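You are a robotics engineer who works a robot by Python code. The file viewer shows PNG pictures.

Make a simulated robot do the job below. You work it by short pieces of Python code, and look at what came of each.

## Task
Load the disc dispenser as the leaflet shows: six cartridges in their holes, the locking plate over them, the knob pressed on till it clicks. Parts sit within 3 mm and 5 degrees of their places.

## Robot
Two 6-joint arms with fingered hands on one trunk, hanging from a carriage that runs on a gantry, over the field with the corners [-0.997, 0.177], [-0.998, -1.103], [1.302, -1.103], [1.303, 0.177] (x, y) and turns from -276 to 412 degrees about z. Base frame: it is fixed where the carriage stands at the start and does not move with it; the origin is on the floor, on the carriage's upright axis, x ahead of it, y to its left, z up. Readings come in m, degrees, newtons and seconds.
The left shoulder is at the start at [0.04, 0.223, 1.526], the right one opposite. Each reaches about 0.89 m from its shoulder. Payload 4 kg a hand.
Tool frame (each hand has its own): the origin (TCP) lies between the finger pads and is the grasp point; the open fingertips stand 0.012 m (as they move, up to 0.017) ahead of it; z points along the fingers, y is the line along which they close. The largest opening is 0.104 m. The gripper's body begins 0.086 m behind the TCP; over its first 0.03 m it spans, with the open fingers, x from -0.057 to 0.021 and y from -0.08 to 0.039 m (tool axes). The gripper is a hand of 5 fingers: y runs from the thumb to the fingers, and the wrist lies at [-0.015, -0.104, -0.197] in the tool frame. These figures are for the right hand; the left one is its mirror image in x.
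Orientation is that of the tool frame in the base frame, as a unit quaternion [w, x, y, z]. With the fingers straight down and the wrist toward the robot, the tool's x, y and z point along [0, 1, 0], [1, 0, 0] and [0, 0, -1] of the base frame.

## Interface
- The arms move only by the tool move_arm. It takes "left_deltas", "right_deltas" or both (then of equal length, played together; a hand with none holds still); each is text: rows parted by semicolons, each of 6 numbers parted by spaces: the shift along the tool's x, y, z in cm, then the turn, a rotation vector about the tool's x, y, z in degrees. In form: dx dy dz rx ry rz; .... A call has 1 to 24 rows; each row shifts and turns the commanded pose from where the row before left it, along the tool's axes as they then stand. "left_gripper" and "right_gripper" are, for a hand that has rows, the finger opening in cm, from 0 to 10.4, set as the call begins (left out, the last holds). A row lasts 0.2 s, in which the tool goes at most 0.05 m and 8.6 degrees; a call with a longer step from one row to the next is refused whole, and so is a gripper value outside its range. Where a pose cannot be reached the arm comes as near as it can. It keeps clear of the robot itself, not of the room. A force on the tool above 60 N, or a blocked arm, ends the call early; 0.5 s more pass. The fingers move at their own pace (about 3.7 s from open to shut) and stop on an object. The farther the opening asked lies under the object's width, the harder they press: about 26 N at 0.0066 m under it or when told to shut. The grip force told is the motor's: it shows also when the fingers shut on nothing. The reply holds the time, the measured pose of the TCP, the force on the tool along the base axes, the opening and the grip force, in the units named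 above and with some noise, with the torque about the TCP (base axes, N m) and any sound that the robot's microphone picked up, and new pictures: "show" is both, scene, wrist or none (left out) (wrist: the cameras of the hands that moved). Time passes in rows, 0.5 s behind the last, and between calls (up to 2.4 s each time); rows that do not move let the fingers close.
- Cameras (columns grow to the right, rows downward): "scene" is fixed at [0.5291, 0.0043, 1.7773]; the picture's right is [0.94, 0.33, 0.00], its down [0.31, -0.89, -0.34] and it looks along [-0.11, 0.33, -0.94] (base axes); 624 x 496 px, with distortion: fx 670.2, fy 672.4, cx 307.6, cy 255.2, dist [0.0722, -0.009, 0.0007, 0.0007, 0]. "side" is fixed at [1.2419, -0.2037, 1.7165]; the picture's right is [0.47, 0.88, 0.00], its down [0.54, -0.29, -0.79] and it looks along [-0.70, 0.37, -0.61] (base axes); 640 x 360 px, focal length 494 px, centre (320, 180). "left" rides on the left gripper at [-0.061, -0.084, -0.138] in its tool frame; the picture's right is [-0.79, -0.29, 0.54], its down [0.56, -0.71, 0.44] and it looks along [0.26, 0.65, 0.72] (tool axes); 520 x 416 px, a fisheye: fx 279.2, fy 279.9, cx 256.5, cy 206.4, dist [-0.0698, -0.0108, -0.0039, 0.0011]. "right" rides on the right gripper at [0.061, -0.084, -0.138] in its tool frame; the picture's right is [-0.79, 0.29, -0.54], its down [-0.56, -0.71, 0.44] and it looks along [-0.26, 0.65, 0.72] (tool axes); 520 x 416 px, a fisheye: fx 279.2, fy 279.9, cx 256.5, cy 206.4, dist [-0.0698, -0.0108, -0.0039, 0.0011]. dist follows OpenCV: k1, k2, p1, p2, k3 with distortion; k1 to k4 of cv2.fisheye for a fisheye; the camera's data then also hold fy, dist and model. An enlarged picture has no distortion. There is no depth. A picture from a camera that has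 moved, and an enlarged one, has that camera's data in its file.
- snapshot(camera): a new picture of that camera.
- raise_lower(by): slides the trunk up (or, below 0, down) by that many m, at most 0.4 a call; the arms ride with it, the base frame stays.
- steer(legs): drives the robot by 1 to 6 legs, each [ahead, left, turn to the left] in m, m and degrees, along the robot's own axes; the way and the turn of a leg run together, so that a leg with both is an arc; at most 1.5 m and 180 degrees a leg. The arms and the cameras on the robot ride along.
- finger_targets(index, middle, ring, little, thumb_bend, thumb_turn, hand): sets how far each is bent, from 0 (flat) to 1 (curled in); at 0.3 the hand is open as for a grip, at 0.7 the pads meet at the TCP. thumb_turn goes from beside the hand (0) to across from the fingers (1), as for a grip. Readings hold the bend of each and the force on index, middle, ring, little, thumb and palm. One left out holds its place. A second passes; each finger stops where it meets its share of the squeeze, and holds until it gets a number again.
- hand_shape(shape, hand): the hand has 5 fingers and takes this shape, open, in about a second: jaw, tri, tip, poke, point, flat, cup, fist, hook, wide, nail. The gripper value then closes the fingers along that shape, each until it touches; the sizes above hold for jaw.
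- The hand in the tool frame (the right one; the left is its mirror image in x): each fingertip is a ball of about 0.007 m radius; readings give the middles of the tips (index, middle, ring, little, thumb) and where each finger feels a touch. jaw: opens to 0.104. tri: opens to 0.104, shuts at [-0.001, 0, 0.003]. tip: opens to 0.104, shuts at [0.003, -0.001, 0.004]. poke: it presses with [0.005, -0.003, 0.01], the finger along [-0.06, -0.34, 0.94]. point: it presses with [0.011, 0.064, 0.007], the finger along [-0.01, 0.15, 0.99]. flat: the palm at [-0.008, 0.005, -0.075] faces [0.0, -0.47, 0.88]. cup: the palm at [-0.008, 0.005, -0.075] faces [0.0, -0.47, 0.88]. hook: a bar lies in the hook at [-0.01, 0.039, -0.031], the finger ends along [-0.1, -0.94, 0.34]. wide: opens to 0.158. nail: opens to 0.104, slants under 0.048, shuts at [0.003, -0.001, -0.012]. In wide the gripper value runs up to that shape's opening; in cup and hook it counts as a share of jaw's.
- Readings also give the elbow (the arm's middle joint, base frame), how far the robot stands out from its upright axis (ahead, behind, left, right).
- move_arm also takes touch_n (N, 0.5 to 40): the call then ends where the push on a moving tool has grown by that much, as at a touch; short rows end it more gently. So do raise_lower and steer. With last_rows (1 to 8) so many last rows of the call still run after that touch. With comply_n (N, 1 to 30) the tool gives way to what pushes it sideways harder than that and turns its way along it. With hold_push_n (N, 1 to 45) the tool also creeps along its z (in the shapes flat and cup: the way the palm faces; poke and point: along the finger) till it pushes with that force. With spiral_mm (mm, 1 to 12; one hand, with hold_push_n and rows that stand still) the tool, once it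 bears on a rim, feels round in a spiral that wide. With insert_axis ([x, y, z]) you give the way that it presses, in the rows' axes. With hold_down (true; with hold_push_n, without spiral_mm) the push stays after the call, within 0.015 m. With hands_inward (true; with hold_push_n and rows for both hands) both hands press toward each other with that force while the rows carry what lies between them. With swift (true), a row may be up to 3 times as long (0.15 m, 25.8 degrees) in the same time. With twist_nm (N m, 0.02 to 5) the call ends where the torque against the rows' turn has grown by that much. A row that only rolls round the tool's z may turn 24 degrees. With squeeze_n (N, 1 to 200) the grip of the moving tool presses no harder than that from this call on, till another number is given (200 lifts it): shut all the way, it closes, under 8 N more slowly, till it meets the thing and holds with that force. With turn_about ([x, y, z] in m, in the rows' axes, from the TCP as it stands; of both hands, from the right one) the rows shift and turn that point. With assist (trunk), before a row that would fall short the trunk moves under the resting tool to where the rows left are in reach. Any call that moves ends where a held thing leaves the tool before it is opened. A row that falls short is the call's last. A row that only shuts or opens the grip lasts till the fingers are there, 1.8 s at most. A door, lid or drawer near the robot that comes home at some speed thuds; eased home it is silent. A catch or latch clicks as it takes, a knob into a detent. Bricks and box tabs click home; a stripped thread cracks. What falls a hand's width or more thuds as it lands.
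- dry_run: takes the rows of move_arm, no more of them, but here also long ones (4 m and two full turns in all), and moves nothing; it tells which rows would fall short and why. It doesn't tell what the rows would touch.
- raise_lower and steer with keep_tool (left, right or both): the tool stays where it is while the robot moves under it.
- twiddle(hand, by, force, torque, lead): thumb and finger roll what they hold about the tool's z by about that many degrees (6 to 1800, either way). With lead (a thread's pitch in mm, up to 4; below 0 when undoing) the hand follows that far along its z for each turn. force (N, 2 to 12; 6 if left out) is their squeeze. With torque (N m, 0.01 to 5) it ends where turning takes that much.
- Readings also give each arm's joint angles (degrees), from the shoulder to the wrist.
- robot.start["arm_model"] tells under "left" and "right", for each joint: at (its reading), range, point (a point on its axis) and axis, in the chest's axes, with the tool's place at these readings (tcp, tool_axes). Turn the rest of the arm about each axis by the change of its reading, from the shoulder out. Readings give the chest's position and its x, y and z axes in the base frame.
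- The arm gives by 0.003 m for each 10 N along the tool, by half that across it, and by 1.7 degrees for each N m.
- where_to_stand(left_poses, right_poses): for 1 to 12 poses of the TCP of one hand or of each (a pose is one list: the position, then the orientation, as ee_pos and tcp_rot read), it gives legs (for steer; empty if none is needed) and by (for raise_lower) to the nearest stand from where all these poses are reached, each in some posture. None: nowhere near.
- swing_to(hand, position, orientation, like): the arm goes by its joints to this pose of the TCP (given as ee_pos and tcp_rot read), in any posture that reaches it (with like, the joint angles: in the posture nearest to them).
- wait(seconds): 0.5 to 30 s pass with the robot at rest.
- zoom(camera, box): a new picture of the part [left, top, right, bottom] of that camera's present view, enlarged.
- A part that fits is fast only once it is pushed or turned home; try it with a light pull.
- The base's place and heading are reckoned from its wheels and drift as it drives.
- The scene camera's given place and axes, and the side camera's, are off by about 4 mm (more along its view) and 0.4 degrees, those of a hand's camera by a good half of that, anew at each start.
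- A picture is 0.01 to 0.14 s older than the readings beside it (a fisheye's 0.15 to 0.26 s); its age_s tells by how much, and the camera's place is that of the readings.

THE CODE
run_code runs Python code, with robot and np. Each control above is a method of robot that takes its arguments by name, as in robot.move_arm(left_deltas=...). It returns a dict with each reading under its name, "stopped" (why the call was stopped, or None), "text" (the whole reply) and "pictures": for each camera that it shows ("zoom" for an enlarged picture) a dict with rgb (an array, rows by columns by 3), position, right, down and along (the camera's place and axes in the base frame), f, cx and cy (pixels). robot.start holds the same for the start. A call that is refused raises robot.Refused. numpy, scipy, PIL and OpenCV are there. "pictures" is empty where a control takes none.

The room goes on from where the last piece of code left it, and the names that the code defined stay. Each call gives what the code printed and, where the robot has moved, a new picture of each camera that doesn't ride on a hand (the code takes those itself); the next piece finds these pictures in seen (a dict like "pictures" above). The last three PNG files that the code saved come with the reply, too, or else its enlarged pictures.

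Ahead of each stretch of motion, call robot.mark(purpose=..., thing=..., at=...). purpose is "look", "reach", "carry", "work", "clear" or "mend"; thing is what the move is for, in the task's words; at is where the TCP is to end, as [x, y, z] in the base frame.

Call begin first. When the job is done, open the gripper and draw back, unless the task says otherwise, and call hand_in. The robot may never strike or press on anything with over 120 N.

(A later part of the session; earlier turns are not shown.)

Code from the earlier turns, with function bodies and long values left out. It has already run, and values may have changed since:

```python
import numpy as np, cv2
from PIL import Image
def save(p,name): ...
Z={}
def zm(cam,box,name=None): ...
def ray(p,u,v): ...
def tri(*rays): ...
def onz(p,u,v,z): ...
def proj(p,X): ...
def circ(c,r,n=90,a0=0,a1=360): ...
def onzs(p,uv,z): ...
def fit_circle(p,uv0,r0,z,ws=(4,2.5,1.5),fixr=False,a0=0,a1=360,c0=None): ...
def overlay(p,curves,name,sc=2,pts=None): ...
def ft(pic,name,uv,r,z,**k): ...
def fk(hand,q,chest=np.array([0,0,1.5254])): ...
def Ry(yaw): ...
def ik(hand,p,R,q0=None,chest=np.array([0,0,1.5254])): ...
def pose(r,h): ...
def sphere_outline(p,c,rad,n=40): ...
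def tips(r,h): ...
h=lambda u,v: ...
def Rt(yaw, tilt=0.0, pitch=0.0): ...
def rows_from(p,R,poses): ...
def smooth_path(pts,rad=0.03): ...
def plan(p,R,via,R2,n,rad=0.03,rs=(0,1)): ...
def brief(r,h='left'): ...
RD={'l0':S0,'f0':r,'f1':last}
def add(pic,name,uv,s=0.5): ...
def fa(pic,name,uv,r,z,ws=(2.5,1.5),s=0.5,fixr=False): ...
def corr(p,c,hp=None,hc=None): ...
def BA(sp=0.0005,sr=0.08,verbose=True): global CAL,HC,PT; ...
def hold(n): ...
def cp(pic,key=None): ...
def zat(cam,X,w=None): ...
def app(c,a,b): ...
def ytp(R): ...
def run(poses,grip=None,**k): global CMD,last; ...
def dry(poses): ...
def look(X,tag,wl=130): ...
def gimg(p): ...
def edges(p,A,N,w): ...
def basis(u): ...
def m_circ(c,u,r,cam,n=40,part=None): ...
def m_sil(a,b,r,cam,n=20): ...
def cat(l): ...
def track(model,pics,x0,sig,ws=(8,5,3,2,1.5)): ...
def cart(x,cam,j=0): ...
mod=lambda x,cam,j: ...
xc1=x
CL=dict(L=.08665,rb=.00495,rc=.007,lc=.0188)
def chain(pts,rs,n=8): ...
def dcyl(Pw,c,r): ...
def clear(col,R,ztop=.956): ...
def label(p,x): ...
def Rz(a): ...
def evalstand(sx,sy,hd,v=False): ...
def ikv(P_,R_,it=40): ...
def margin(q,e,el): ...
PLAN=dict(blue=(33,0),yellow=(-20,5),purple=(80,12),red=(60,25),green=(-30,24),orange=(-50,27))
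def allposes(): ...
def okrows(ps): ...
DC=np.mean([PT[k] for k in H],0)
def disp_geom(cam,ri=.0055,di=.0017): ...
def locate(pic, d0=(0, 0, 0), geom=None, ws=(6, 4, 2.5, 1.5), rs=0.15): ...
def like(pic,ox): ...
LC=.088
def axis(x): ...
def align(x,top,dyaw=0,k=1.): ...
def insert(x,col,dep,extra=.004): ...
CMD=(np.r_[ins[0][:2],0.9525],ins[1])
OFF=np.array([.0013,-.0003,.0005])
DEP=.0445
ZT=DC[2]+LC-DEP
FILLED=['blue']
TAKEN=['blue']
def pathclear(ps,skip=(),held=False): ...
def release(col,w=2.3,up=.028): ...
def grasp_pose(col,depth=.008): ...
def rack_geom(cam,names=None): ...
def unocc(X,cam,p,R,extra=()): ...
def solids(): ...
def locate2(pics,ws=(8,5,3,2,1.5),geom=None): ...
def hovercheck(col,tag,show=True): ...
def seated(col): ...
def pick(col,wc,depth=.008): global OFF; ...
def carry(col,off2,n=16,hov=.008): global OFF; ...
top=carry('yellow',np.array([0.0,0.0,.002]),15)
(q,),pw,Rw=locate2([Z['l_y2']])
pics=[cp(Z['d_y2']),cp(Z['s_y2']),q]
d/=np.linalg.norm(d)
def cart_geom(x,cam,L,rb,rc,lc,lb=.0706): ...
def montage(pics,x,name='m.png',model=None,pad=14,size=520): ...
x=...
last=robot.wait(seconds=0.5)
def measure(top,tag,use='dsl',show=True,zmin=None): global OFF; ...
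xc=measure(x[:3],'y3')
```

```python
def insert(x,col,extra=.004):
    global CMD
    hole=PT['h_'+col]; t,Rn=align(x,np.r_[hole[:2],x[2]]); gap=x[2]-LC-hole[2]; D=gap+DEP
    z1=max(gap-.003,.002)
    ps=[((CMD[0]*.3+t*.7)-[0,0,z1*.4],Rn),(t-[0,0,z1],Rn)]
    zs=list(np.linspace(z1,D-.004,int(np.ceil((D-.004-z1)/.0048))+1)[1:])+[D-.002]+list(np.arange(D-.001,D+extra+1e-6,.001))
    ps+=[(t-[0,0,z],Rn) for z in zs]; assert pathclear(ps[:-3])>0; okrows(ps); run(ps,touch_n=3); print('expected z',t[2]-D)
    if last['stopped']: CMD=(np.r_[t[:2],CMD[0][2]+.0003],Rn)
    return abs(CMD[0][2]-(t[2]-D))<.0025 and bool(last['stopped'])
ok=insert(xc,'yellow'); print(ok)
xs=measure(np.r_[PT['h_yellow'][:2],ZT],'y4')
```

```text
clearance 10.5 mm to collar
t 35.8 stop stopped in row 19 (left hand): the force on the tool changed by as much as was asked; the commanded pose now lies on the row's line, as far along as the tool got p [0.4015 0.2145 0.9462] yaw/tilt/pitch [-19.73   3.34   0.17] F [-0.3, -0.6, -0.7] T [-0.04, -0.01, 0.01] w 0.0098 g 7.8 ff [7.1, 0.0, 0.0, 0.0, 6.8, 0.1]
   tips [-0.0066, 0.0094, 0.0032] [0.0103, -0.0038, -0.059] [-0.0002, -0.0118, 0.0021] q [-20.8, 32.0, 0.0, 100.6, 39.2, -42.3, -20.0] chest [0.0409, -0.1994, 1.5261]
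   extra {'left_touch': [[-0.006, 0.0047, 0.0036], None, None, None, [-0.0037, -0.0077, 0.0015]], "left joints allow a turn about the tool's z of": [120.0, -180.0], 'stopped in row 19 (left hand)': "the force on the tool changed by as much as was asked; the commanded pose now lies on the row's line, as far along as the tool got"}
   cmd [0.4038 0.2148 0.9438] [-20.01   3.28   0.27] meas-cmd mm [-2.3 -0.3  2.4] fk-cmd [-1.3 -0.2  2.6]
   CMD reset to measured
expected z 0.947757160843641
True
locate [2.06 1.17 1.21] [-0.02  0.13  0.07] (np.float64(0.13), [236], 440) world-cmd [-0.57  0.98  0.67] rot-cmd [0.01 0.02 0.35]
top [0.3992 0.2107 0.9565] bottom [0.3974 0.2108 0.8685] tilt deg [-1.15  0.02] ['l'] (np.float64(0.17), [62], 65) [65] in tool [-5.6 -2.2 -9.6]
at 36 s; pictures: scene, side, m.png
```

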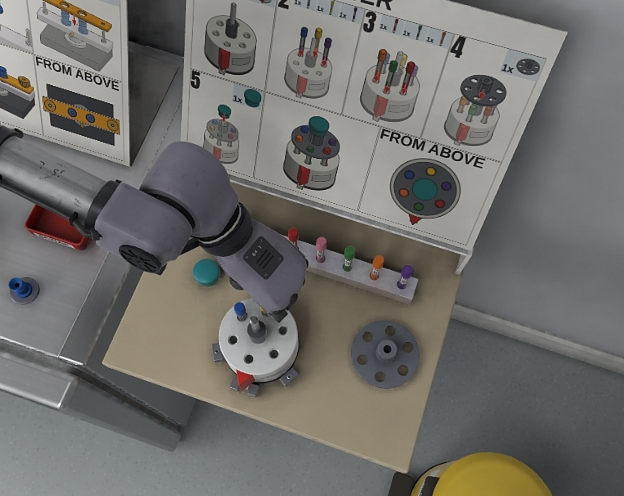

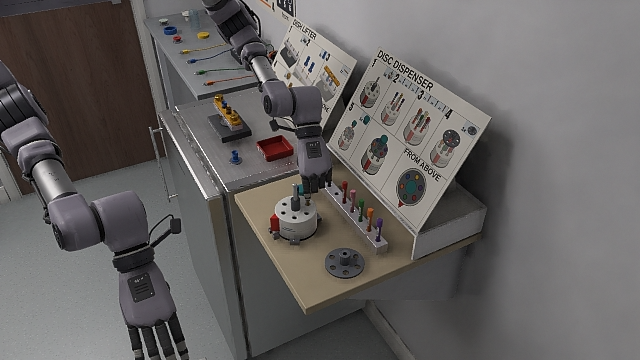

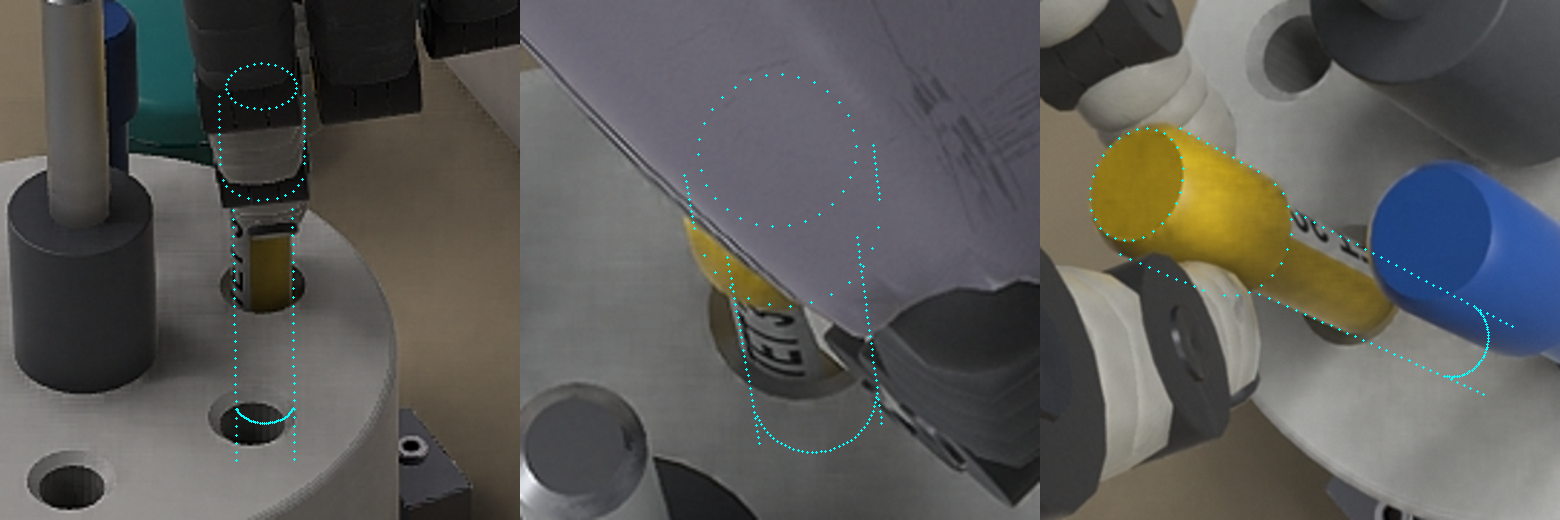

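```python
FILLED.append('yellow'); release('yellow',up=.034)
OFF=np.array([0.,0.,-.0005]); PLAN['purple']=(82,15)
def reach(col,n,via=(),rs=(0,.95),rad=.03):
    g,Rg=grasp_pose(col); hv=g+[0,0,.022]
    ps=plan(*CMD,list(via)+[hv+[0,0,.022],hv],Rg,n,rad=rad,rs=rs); ps+=[ps[-1]]*2
    assert pathclear(ps)>.003; okrows(ps+[(g,Rg)])
    robot.mark(purpose='reach',thing=col+' cartridge',at=g.tolist())
    run(ps); return hovercheck(col,col+'0')
wc=reach('purple',18,rs=(0,1))
seated('yellow');seated('blue');
```

```text
t 38.4 stop None p [0.4018 0.2151 0.9808] yaw/tilt/pitch [-19.73   3.34   0.17] F [0.0, -0.6, 0.9] T [-0.01, 0.0, 0.04] w 0.0226 g 0.1 ff [0.0, 0.0, 0.0, 0.1, 0.0, 0.0]
   tips [-0.0072, 0.0164, 0.0052] [0.0104, -0.004, -0.0463] [0.0001, -0.0184, 0.0013] q [-23.3, 36.2, 0.0, 107.1, 38.0, -44.2, -13.3] chest [0.0409, -0.1993, 1.5261]
   extra {"left joints allow a turn about the tool's z of": [110.0, -160.0]}
   cmd [0.4038 0.2148 0.9805] [-20.01   3.28   0.27] meas-cmd mm [-2.   0.3  0.3] fk-cmd [ 0.2 -1.5  0.8]
clearance 6.8 mm to purple
t 42.6 stop None p [0.5544 0.3208 0.9611] yaw/tilt/pitch [78.18 15.02  0.05] F [0.3, -0.3, 0.1] T [0.01, 0.01, 0.01] w 0.0227 g 0.1 ff [0.0, 0.0, 0.0, 0.0, 0.1, 0.1]
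   tips [-0.0072, 0.0164, 0.0052] [0.0104, -0.004, -0.0463] [0.0001, -0.0184, 0.0013] q [35.1, 12.7, 0.0, 30.3, -31.4, -68.9, 77.8] chest [0.0409, -0.1993, 1.5261]
   extra {'left_mean force': [-0.14, 0.14, 0.11], 'right_mean force': [0.21, -0.32, -0.02], "left joints allow a turn about the tool's z of": [100.0, -10.0]}
   cmd [0.5562 0.3189 0.9623] [78. 15. -0.] meas-cmd mm [-1.8  1.9 -1.2] fk-cmd [0.  0.5 0.4]
locate [-0.06 -0.58  1.19] [ 0.01 -0.02 -0.14] (np.float64(0.32), [156, 283], 597) world-cmd [-1.57  1.52 -0.06] rot-cmd [-0.03  0.    0.05]
yellow cap offset mm [-0.18  1.33] 0.12185911799104335
blue cap offset mm [1.32 0.74] 0.14969306932857912
at 43 s; pictures: scene, side, b_v.png, l_v.png, d_v.png
```

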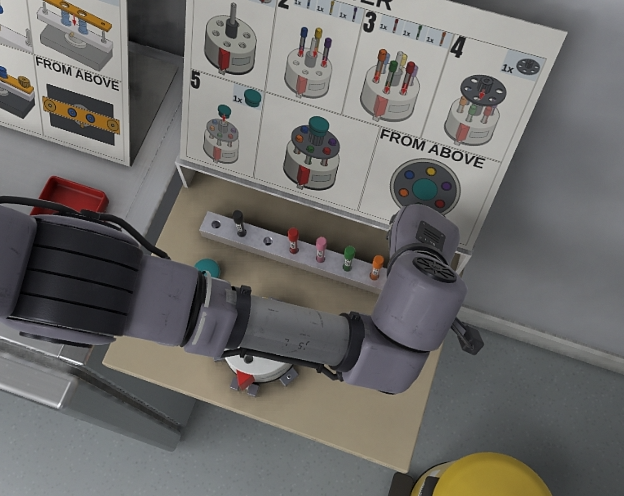

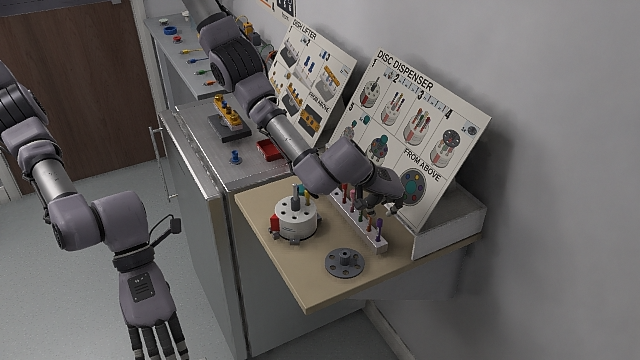

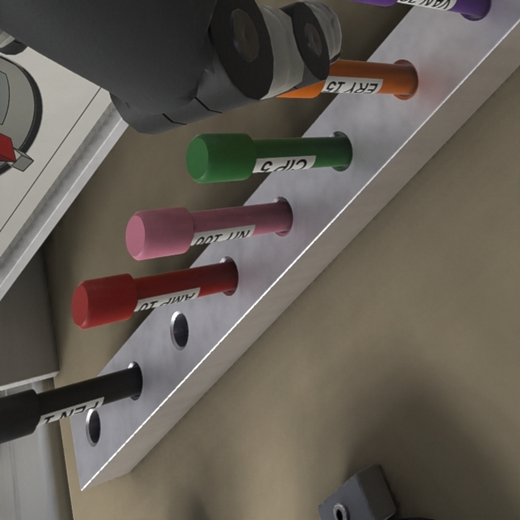

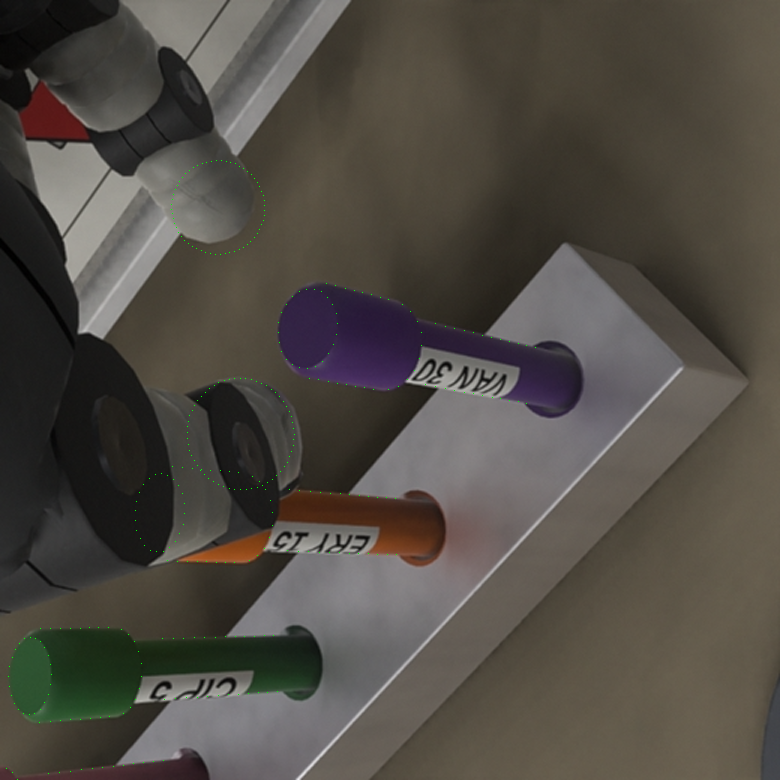

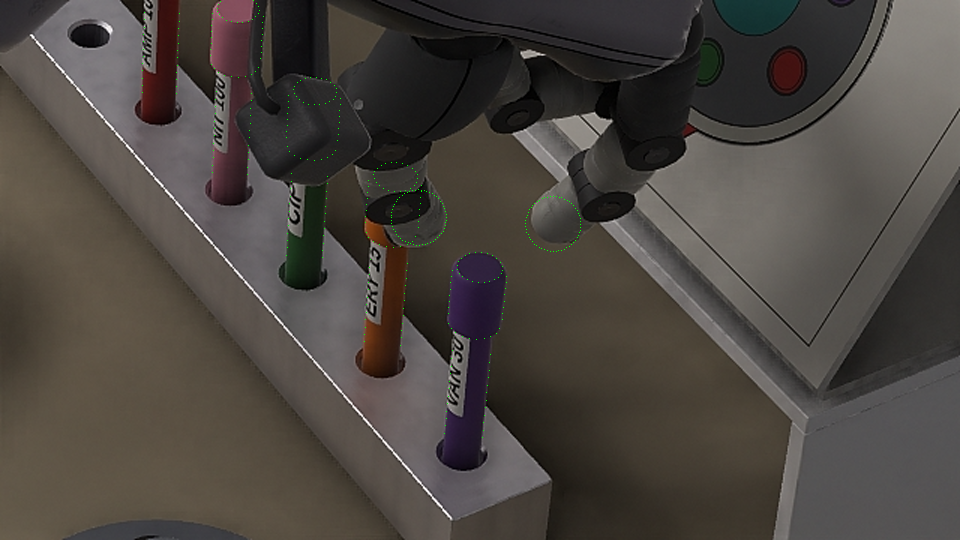

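```python
def pick(col,wc,depth=.008):
    global OFF
    OFF=wc.copy(); g,Rg=grasp_pose(col,depth)
    ps=plan(*CMD,[g+[0,0,.012],g],Rg,4,rad=.008); ps+=[ps[-1]]*2; assert pathclear(ps,skip=(col,))>.001; okrows(ps)
    robot.mark(purpose='reach',thing=col+' cartridge',at=g.tolist())
    run(ps); w2=hovercheck(col,col+'1',show=False); d=OFF-w2; d[2]=0; print('fine corr',d*1e3)
    assert np.linalg.norm(d)<.0035
    if np.linalg.norm(d)<.0006: d*=0
    OFF=w2.copy()
    run([(CMD[0]+d,CMD[1])]*5,grip=0,squeeze_n=10)
    assert .007<last['left_width']<.015 and last['left_finger forces'][0]>3, 'grip?'
    TAKEN.append(col)
def carry(col,off2,n=16,hov=.008,via=(),rad=None,rs=(.3,.9)):
    global OFF
    p,R=CMD; top=PT['h_'+col]+[0,0,LC+hov]; Rn=Rt(*PLAN[col]); t=top+Rn@R.T@(p+OFF-PT[col])-off2
    zc=t[2]+.012
    ps=plan(p,R,[[p[0],p[1],zc+.003]]+[[v[0],v[1],zc+.003] for v in via]+[[t[0],t[1],zc],t],Rn,n,rad=rad or [.048,.025],rs=rs); ps+=[ps[-1]]*2
    assert pathclear(ps,held=True)>.004; okrows(ps); OFF=np.array(off2)
    robot.mark(purpose='carry',thing=col+' cartridge',at=(t-[0,0,hov+DEP]).tolist())
    run(ps); return top
pick('purple',wc)
top=carry('purple',np.array([0.0,0.001,0.]),16)
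xc=measure(top,'p2'); print('bottom - hole mm',((xc[:3]+axis(xc)*LC-PT['h_purple'])*1e3).round(2))
```

```text
clearance 21.5 mm to orange
t 43.8 stop None p [0.557  0.3167 0.9401] yaw/tilt/pitch [78.06 15.01  0.07] F [0.1, 0.6, -0.5] T [0.01, -0.02, 0.01] w 0.0227 g 0.1 ff [0.0, 0.0, 0.0, 0.0, 0.0, 0.0]
   tips [-0.0072, 0.0164, 0.0052] [0.0104, -0.004, -0.0463] [0.0001, -0.0184, 0.0013] q [41.3, 11.9, 0.0, 13.9, -35.7, -60.4, 84.2] chest [0.0408, -0.1994, 1.5261]
   extra {'left_mean force': [0.09, 0.49, -0.27], 'right_mean force': [0.37, 0.3, -0.33], "left joints allow a turn about the tool's z of": [100.0, 0.0]}
   cmd [0.5578 0.3174 0.9399] [78. 15.  0.] meas-cmd mm [-0.8 -0.7  0.2] fk-cmd [ 0.2 -2.2  0.2]
locate [ 1.88 -1.1   2.01] [ 0.02 -0.22 -0.03] (np.float64(0.31), [95, 253], 560) world-cmd [ 1.6  -1.74  1.94] rot-cmd [-0.05 -0.19  0.05]
fine corr [-3.1719  3.2541  0.    ]
Traceback (most recent call last):
  File "code40", line 21, in <module>
    pick('purple',wc)
    ~~~~^^^^^^^^^^^^^
  File "code40", line 7, in pick
    assert np.linalg.norm(d)<.0035
           ^^^^^^^^^^^^^^^^^^^^^^^
AssertionError
at 44 s; pictures: scene, side, 156_zoom.png, 158_zoom.png, 159_zoom.png
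```

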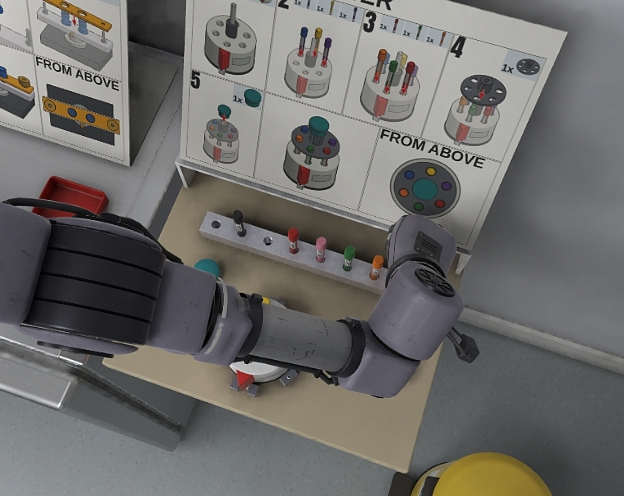

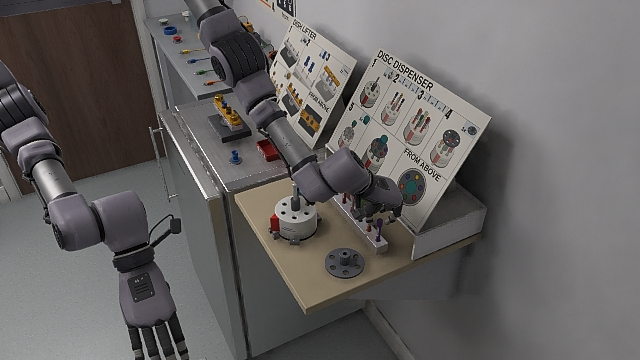

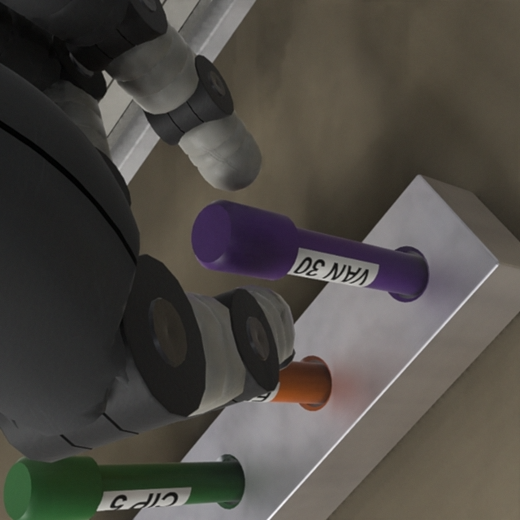

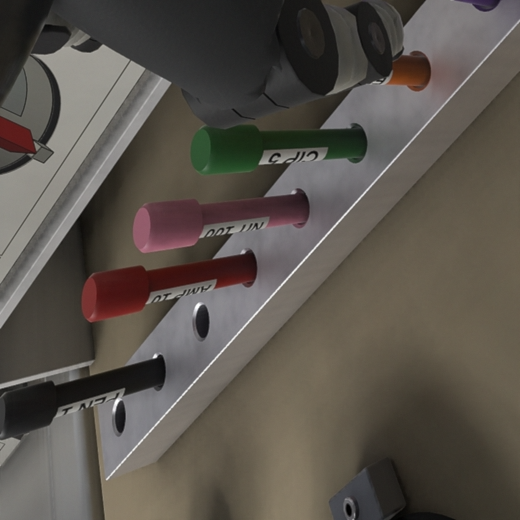

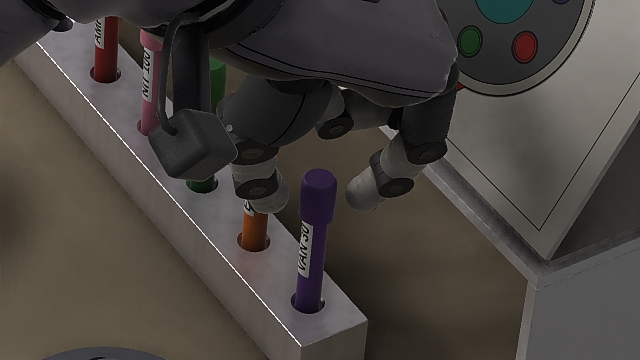

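```python
OFFp=OFF.copy()
for o_ in ([1.6,-1.7,1.9],[0,-1,1],[-1,-1,1]):
    OFF=np.array(o_)/1e3; w2=hovercheck('purple','purple1')
OFF=OFFp
```

```text
locate [ 1.88 -1.08  1.99] [ 0.01 -0.22 -0.03] (np.float64(0.3), [87, 245], 552) world-cmd [ 1.59 -1.72  1.92] rot-cmd [-0.05 -0.19  0.05]
locate [ 1.85 -1.12  2.02] [ 0.01 -0.23 -0.04] (np.float64(0.29), [91, 243], 556) world-cmd [ 1.59 -1.75  1.95] rot-cmd [-0.05 -0.2   0.04]
locate [ 1.87 -1.06  1.98] [ 0.01 -0.22 -0.03] (np.float64(0.31), [91, 242], 555) world-cmd [ 1.57 -1.7   1.91] rot-cmd [-0.05 -0.19  0.05]
at 44 s; pictures: b_v.png, l_v.png, d_v.png
```

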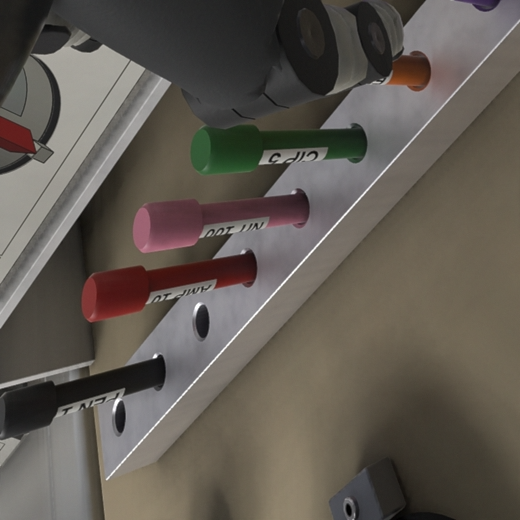

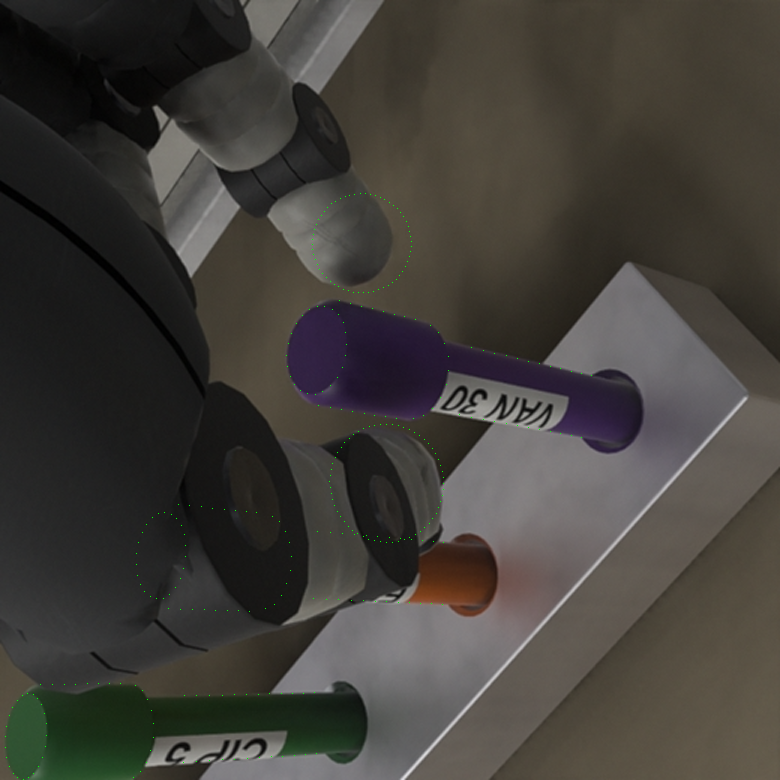

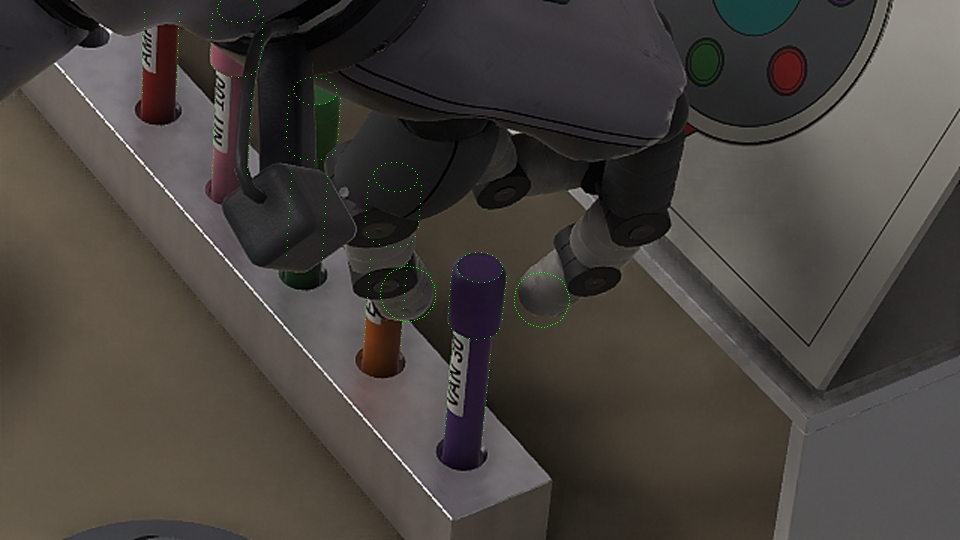

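```python
OFFn=.35*OFFp+.65*w2; d=OFFp-OFFn; OFF=OFFn
run([(CMD[0]+d,CMD[1])]*5,grip=0,squeeze_n=10)
assert .007<last['left_width']<.015 and last['left_finger forces'][0]>3, 'grip?'
TAKEN.append('purple')
OFF=hovercheck('purple','purple2',show=False)
top=carry('purple',np.array([0.0,0.0,0.]),16)
xc=measure(top,'p2'); print('bottom - hole mm',((xc[:3]+axis(xc)*LC-PT['h_purple'])*1e3).round(2))
```

```text
t 45.3 stop None p [0.5539 0.321  0.9391] yaw/tilt/pitch [78.06 15.01  0.07] F [-0.3, -0.5, 0.1] T [0.04, -0.01, -0.02] w 0.0077 g 9.7 ff [9.6, 0.1, 0.0, 0.1, 8.6, 0.1]
   tips [-0.0063, 0.0076, 0.004] [0.0102, -0.0048, -0.0526] [0.0014, -0.0137, 0.0026] q [41.1, 12.2, 0.0, 14.0, -35.6, -60.2, 84.1] chest [0.0409, -0.1993, 1.5261]
   extra {'left_mean force': [0.11, 0.21, 0.24], 'left_touch': [[-0.0056, 0.0052, 0.0046], None, None, None, [-0.0019, -0.008, 0.0024]], 'right_mean force': [0.04, 0.03, -0.11], "left joints allow a turn about the tool's z of": [90.0, 0.0]}
   cmd [0.5557 0.3195 0.9386] [78. 15.  0.] meas-cmd mm [-1.8  1.5  0.5] fk-cmd [ 0.5 -0.5  1. ]
locate [ 0.89 -1.26  1.28] [-0.13 -0.17  0.02] (np.float64(0.29), [47, 240], 500) world-cmd [-0.63 -0.05  1.29] rot-cmd [-0.19 -0.15  0.1 ]
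clearance 9.4 mm to body
t 49.0 stop None p [0.4236 0.196  1.0058] yaw/tilt/pitch [82.   15.31  0.15] F [0.3, -0.1, 0.3] T [-0.01, -0.04, -0.02] w 0.0079 g 9.8 ff [9.7, 0.0, 0.1, 0.1, 9.2, 0.0]
   tips [-0.0063, 0.0076, 0.004] [0.0104, -0.003, -0.0591] [0.0014, -0.0137, 0.0026] q [4.6, 2.0, 0.0, 86.6, -37.1, -97.8, 73.3] chest [0.0409, -0.1994, 1.5261]
   extra {'left_mean force': [-0.34, 0.0, 0.14], 'left_touch': [[-0.0055, 0.0035, 0.0044], None, None, None, [-0.0017, -0.008, 0.0014]], 'right_mean force': [-0.13, 0.29, 0.32], "left joints allow a turn about the tool's z of": [180.0, -30.0]}
   cmd [0.424  0.1957 1.0055] [82. 15.  0.] meas-cmd mm [-0.4  0.3  0.3] fk-cmd [ 1.3 -1.4  1.5]
locate [ 1.82 -0.18  0.56] [-0.08 -0.    0.09] (np.float64(0.16), [226], 481) world-cmd [ 1.3  -0.16  0.75] rot-cmd [-0.18  0.32  0.13]
top [0.4296 0.1922 1.0125] bottom [0.4259 0.1903 0.9246] tilt deg [-2.44 -1.22] ['d', 'l'] (np.float64(0.31), [144, 129], 150) [150, 144] in tool [-3.  -2.8 -7.3]
bottom - hole mm [-1.24 -3.66 11.37]
at 49 s; pictures: scene, side, m.png
```

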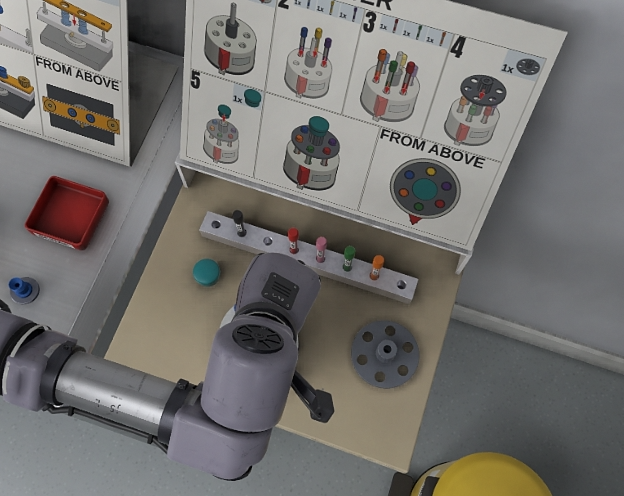

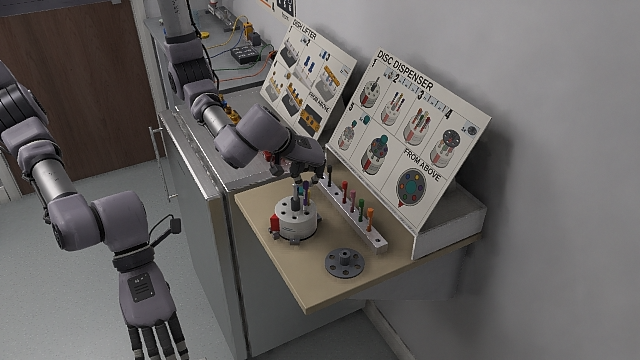

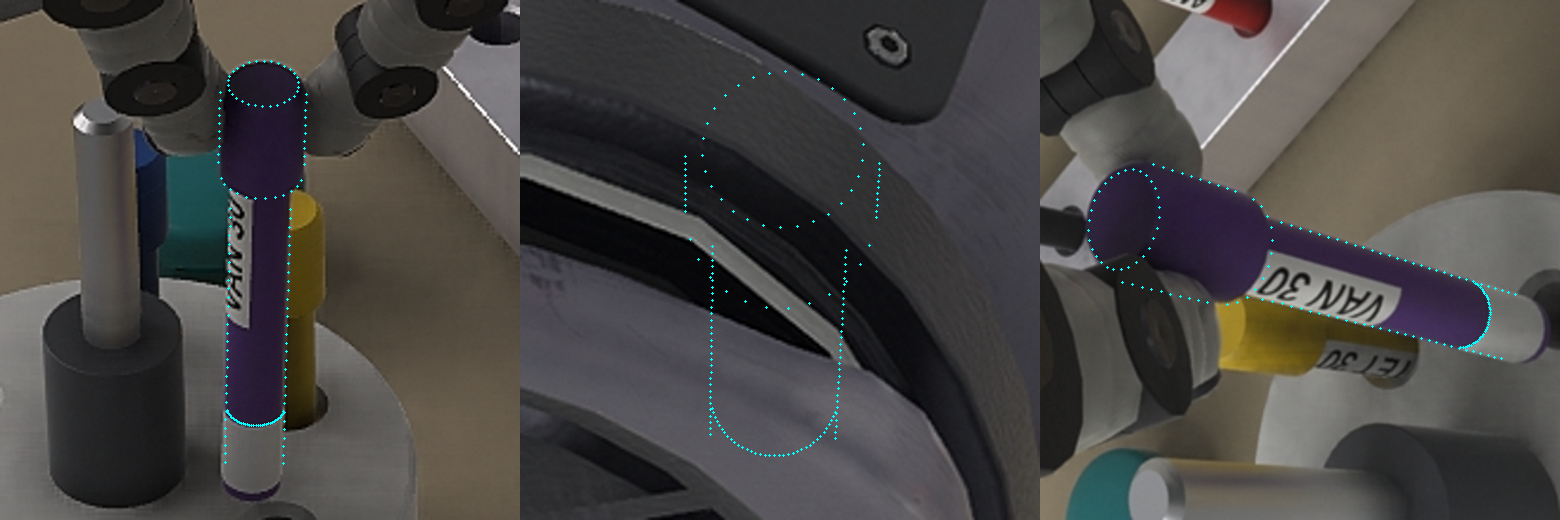

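```python
def near(x,col,tag,gap=.002,use='dsl',dyaw=0):
    top=PT['h_'+col]+[0,0,LC+gap]; t,Rn=align(x,top,dyaw)
    ps=plan(*CMD,[t],Rn,3); ps+=[ps[-1]]*2; assert pathclear(ps)>.002; okrows(ps); run(ps)
    x=measure(top,tag,use); print('bottom - hole mm',((x[:3]+axis(x)*LC-PT['h_'+col])*1e3).round(2)); return x
pb=zat('left',DC+[0,0,.02],170); qs,pw,Rw=locate2([Z['l_p2'],pb])
pics=[cp(Z['d_p2']),qs[0]]; K=[unocc(cart(xc,pc['position'])[0],pc['position'],pw,Rw,solids()) for pc in pics]
x,i=track(lambda x,cam,j:tuple(a[K[j]] for a in cart(x[:5]+(np.r_[x[5:],0,0] if j else 0),cam)),pics,np.r_[xc,0,0,0],[.003]*3+[.05]*2+[.0005]*3,ws=(3,2,1.5)); print(x*1e3,np.degrees(x[3:5]),i)
xc=near(np.r_[(x[:5]+xc)/2],'purple','p3',use='dl')
save(Z['l_p3'],'a.png'); save(Z['d_p3'],'b.png')
```

```text
locate [ 1.81 -0.29  0.51] [-0.05  0.    0.09] (np.float64(0.19), [225, 207], 479) world-cmd [ 1.29 -0.2   0.75] rot-cmd [-0.15  0.33  0.12]
[ 429.7154  192.1    1012.5107  -39.4752  -26.5674   -0.119     0.2078    0.4735] [-2.2618 -1.5222] (np.float64(0.2), [145, 138], 149)
clearance 8.5 mm to post
t 50.1 stop None p [0.4201 0.1993 0.9964] yaw/tilt/pitch [82.44 13.   -1.57] F [-0.6, 0.4, 0.1] T [-0.01, 0.0, -0.02] w 0.0079 g 10.0 ff [9.6, 0.0, 0.0, 0.1, 9.3, 0.0]
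   tips [-0.0063, 0.0076, 0.004] [0.0104, -0.003, -0.0591] [0.0014, -0.0137, 0.0026] q [2.7, 1.9, 0.0, 86.4, -38.2, -94.4, 76.2] chest [0.0409, -0.1993, 1.5261]
   extra {'left_mean force': [0.01, -0.27, -0.27], 'left_touch': [[-0.0055, 0.0036, 0.004], None, None, None, [-0.0021, -0.0073, 0.0017]], 'right_mean force': [0.25, 0.09, 0.02], "left joints allow a turn about the tool's z of": [180.0, -40.0]}
   cmd [0.4217 0.1977 0.9961] [82.42 12.86 -1.73] meas-cmd mm [-1.6  1.6  0.3] fk-cmd [ 0.5 -0.2  0.4]
locate [2.05 0.24 0.15] [-0.02 -0.01  0.05] (np.float64(0.19), [209], 465) world-cmd [0.39 1.77 0.4 ] rot-cmd [-0.16  0.15  0.11]
top [0.4263 0.1955 1.0019] bottom [0.4264 0.195  0.9139] tilt deg [ 0.06 -0.32] ['d', 'l'] (np.float64(0.21), [148, 139], 152) [152, 144] in tool [-3.4 -3.1 -6.4]
bottom - hole mm [-0.72  1.08  0.72]
at 50 s; pictures: scene, side, m.png, a.png, b.png
```

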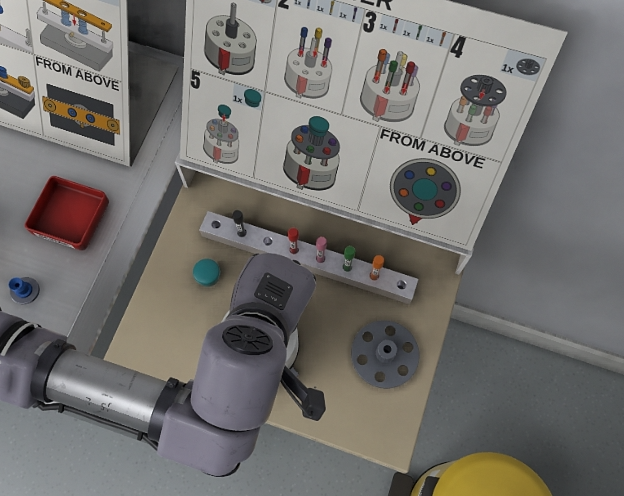

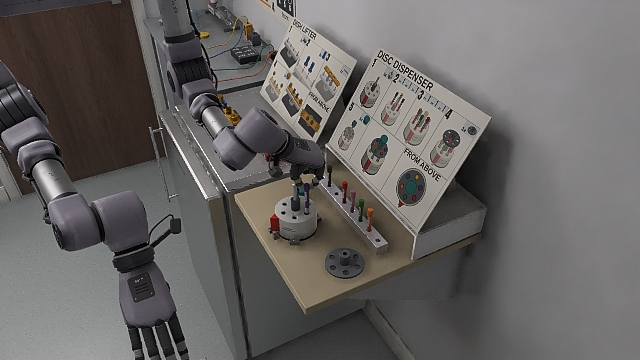

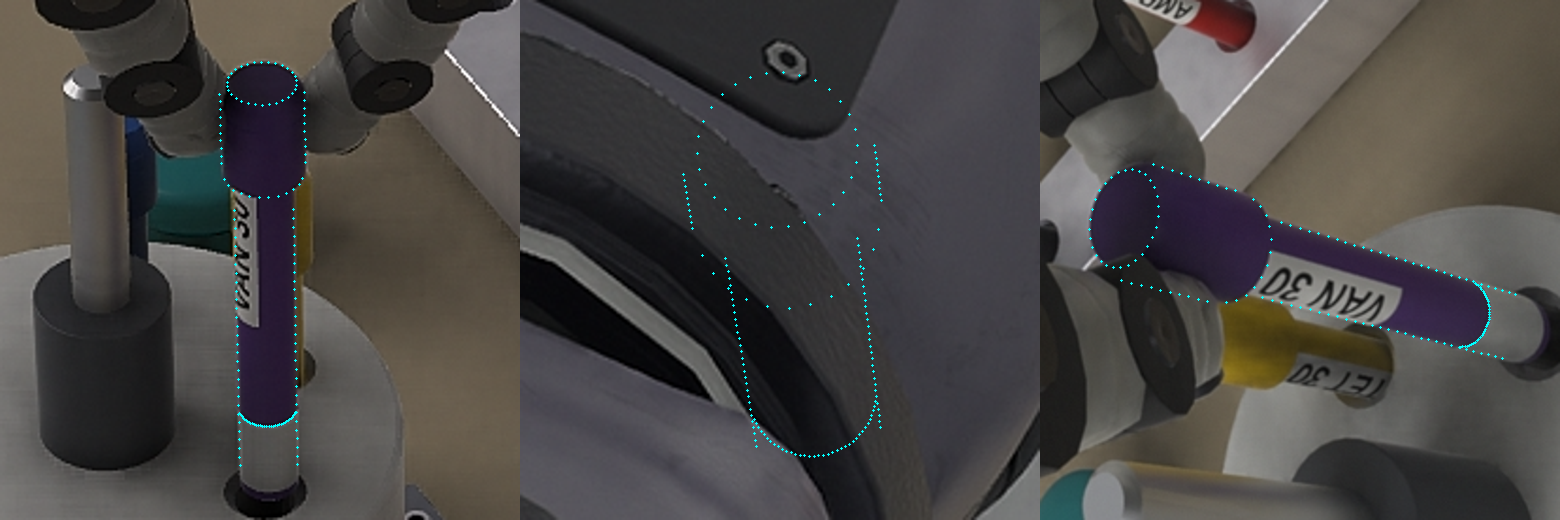

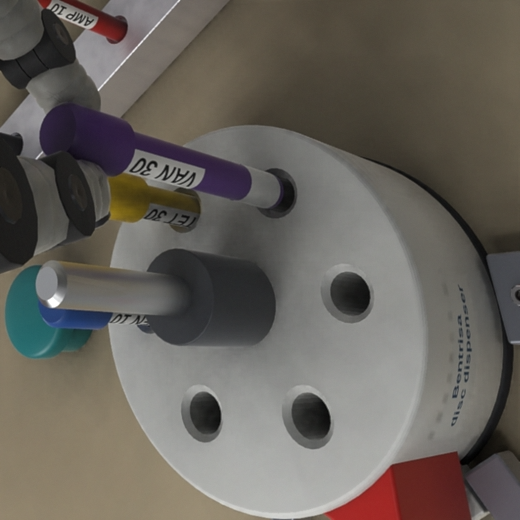

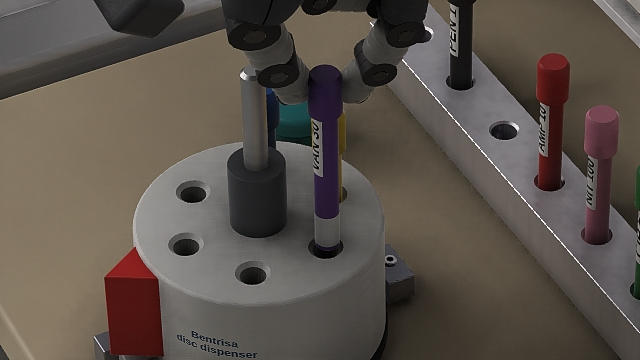

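```python
def soften(x,col,k):
    y=x.copy(); y[:2]=PT['h_'+col][:2]+k*(x[:2]-PT['h_'+col][:2]); y[3:5]*=k; return y
xk=soften(xc,'purple',.3); xk[2]+=.001
ok=insert(xk,'purple'); print(ok)
xs=measure(np.r_[PT['h_purple'][:2],ZT],'p4','dl'); save(Z['l_p4'],'a.png')
```

```text
clearance 1.3 mm to collar
t 54.0 stop stopped in row 17 (left hand): the force on the tool changed by as much as was asked; the commanded pose now lies on the row's line, as far along as the tool got p [0.4229 0.1989 0.9517] yaw/tilt/pitch [82.44 13.   -1.57] F [-0.4, 0.8, 0.9] T [-0.02, 0.01, 0.03] w 0.008 g 9.8 ff [9.6, 0.0, 0.0, 0.0, 9.4, 0.0]
   tips [-0.0063, 0.0076, 0.004] [0.0104, -0.003, -0.0591] [0.0014, -0.0137, 0.0026] q [3.4, 1.6, 0.0, 77.1, -38.4, -87.6, 81.5] chest [0.0409, -0.1993, 1.5261]
   extra {'left_touch': [[-0.0061, 0.0045, 0.0045], None, None, None, [-0.0027, -0.0092, 0.0026]], "left joints allow a turn about the tool's z of": [240.0, -90.0], 'stopped in row 17 (left hand)': "the force on the tool changed by as much as was asked; the commanded pose now lies on the row's line, as far along as the tool got"}
   cmd [0.4219 0.1972 0.9459] [82.44 12.89 -1.82] meas-cmd mm [1.  1.7 5.8] fk-cmd [ 1.7 -0.4  4.8]
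   CMD reset to measured
expected z 0.94989434106938
True
locate [ 1.11 -1.03 -0.14] [ 0.01 -0.    0.06] (np.float64(0.18), [175], 413) world-cmd [ 1.98  0.6  -0.43] rot-cmd [-0.23  0.14  0.12]
top [0.4275 0.1949 0.9564] bottom [0.4269 0.1934 0.8684] tilt deg [-0.38 -0.96] ['d', 'l'] (np.float64(0.2), [71, 57], 73) [73, 61] in tool [-2.7 -2.2 -5.7]
at 54 s; pictures: scene, side, m.png, a.png
```

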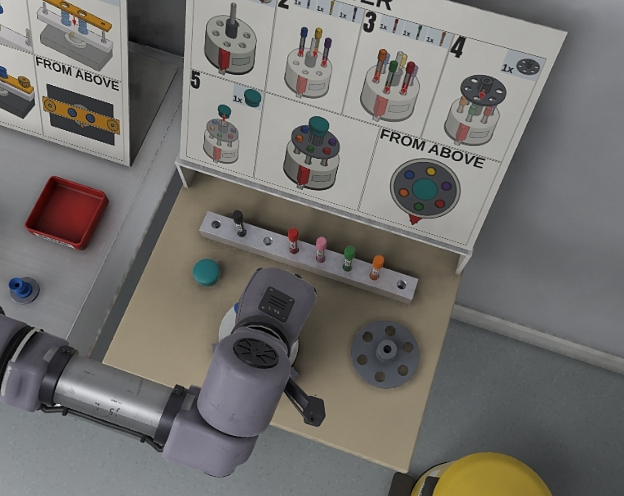

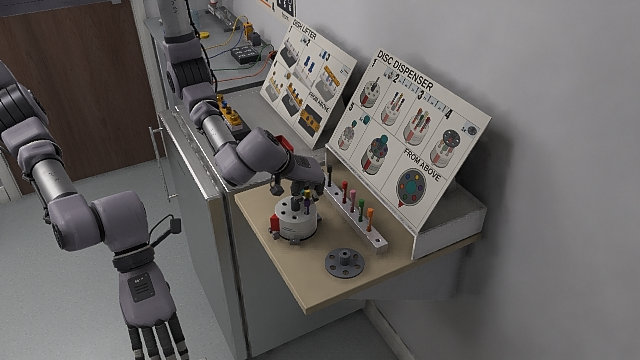

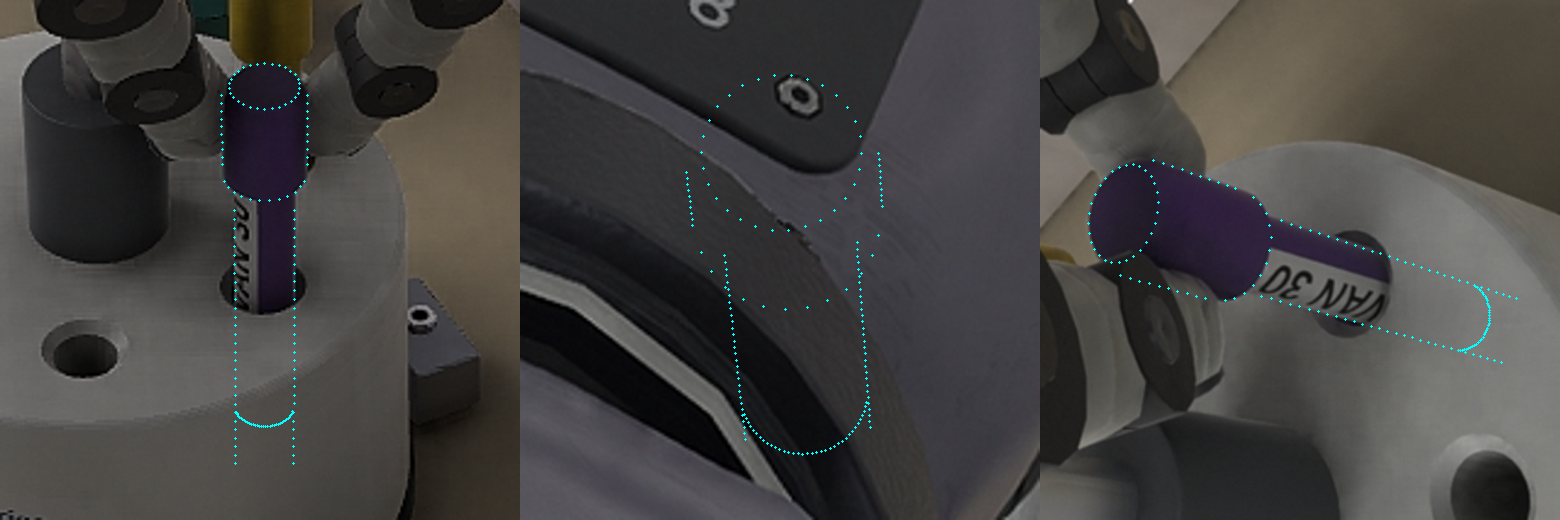

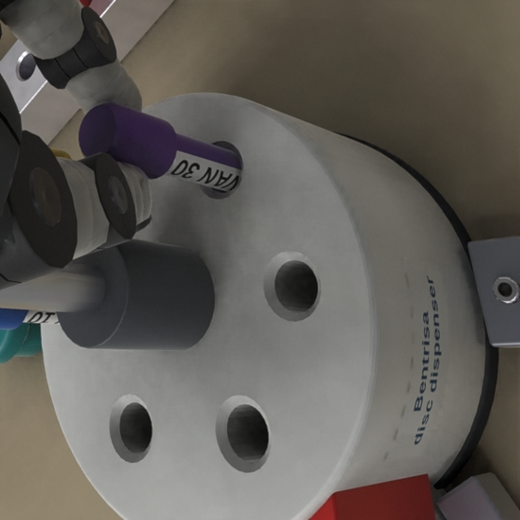

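```python
FILLED.append('purple'); release('purple',up=.032)
OFF0=np.array([0.,0.,0.]); OFF=OFF0.copy(); PLAN['red']=(60,26)
PIN=np.array([-0.0032,-0.0013,0.0035])
wc=reach('red',12,via=[CMD[0]+[0.002,.04,.012]],rs=(0.1,1))
```

```text
t 56.7 stop None p [0.4198 0.1995 0.9823] yaw/tilt/pitch [82.34 13.01 -1.67] F [-0.1, -0.2, 0.3] T [-0.02, 0.04, 0.01] w 0.0235 g 0.0 ff [0.0, 0.0, 0.1, 0.0, 0.1, 0.0]
   tips [-0.007, 0.0169, 0.0044] [0.0106, -0.0034, -0.0476] [0.0003, -0.0197, 0.0033] q [2.6, 2.0, 0.0, 83.9, -38.0, -92.3, 77.8] chest [0.0409, -0.1993, 1.5261]
   extra {"left joints allow a turn about the tool's z of": [190.0, -50.0]}
   cmd [0.4219 0.1972 0.984 ] [82.44 12.89 -1.82] meas-cmd mm [-2.1  2.3 -1.7] fk-cmd [-0.3  1.5 -1.6]
clearance 6.5 mm to red
t 59.7 stop None p [0.398  0.3202 0.9596] yaw/tilt/pitch [55.99 26.1   0.01] F [0.1, -0.5, -0.2] T [-0.03, -0.03, 0.04] w 0.0235 g 0.0 ff [0.0, 0.1, 0.1, 0.0, 0.0, 0.0]
   tips [-0.007, 0.0169, 0.0044] [0.0106, -0.0034, -0.0476] [0.0003, -0.0197, 0.0033] q [-1.9, 16.6, 0.0, 78.8, -28.3, -76.1, 54.6] chest [0.0408, -0.1994, 1.5261]
   extra {'left_mean force': [0.11, 0.28, -0.27], 'right_mean force': [0.03, -0.06, 0.38], "left joints allow a turn about the tool's z of": [150.0, -80.0]}
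   cmd [0.3981 0.3191 0.9622] [56. 26.  0.] meas-cmd mm [-0.1  1.1 -2.6] fk-cmd [ 1.   0.2 -3. ]
locate [1.38 0.21 2.56] [-0.58 -0.14 -0.13] (np.float64(0.38), [152, 61], 569) world-cmd [ 1.86  0.43 -1.5 ] rot-cmd [-0.53 -0.06 -0.13]
at 60 s; pictures: scene, side, b_v.png, l_v.png, d_v.png
```

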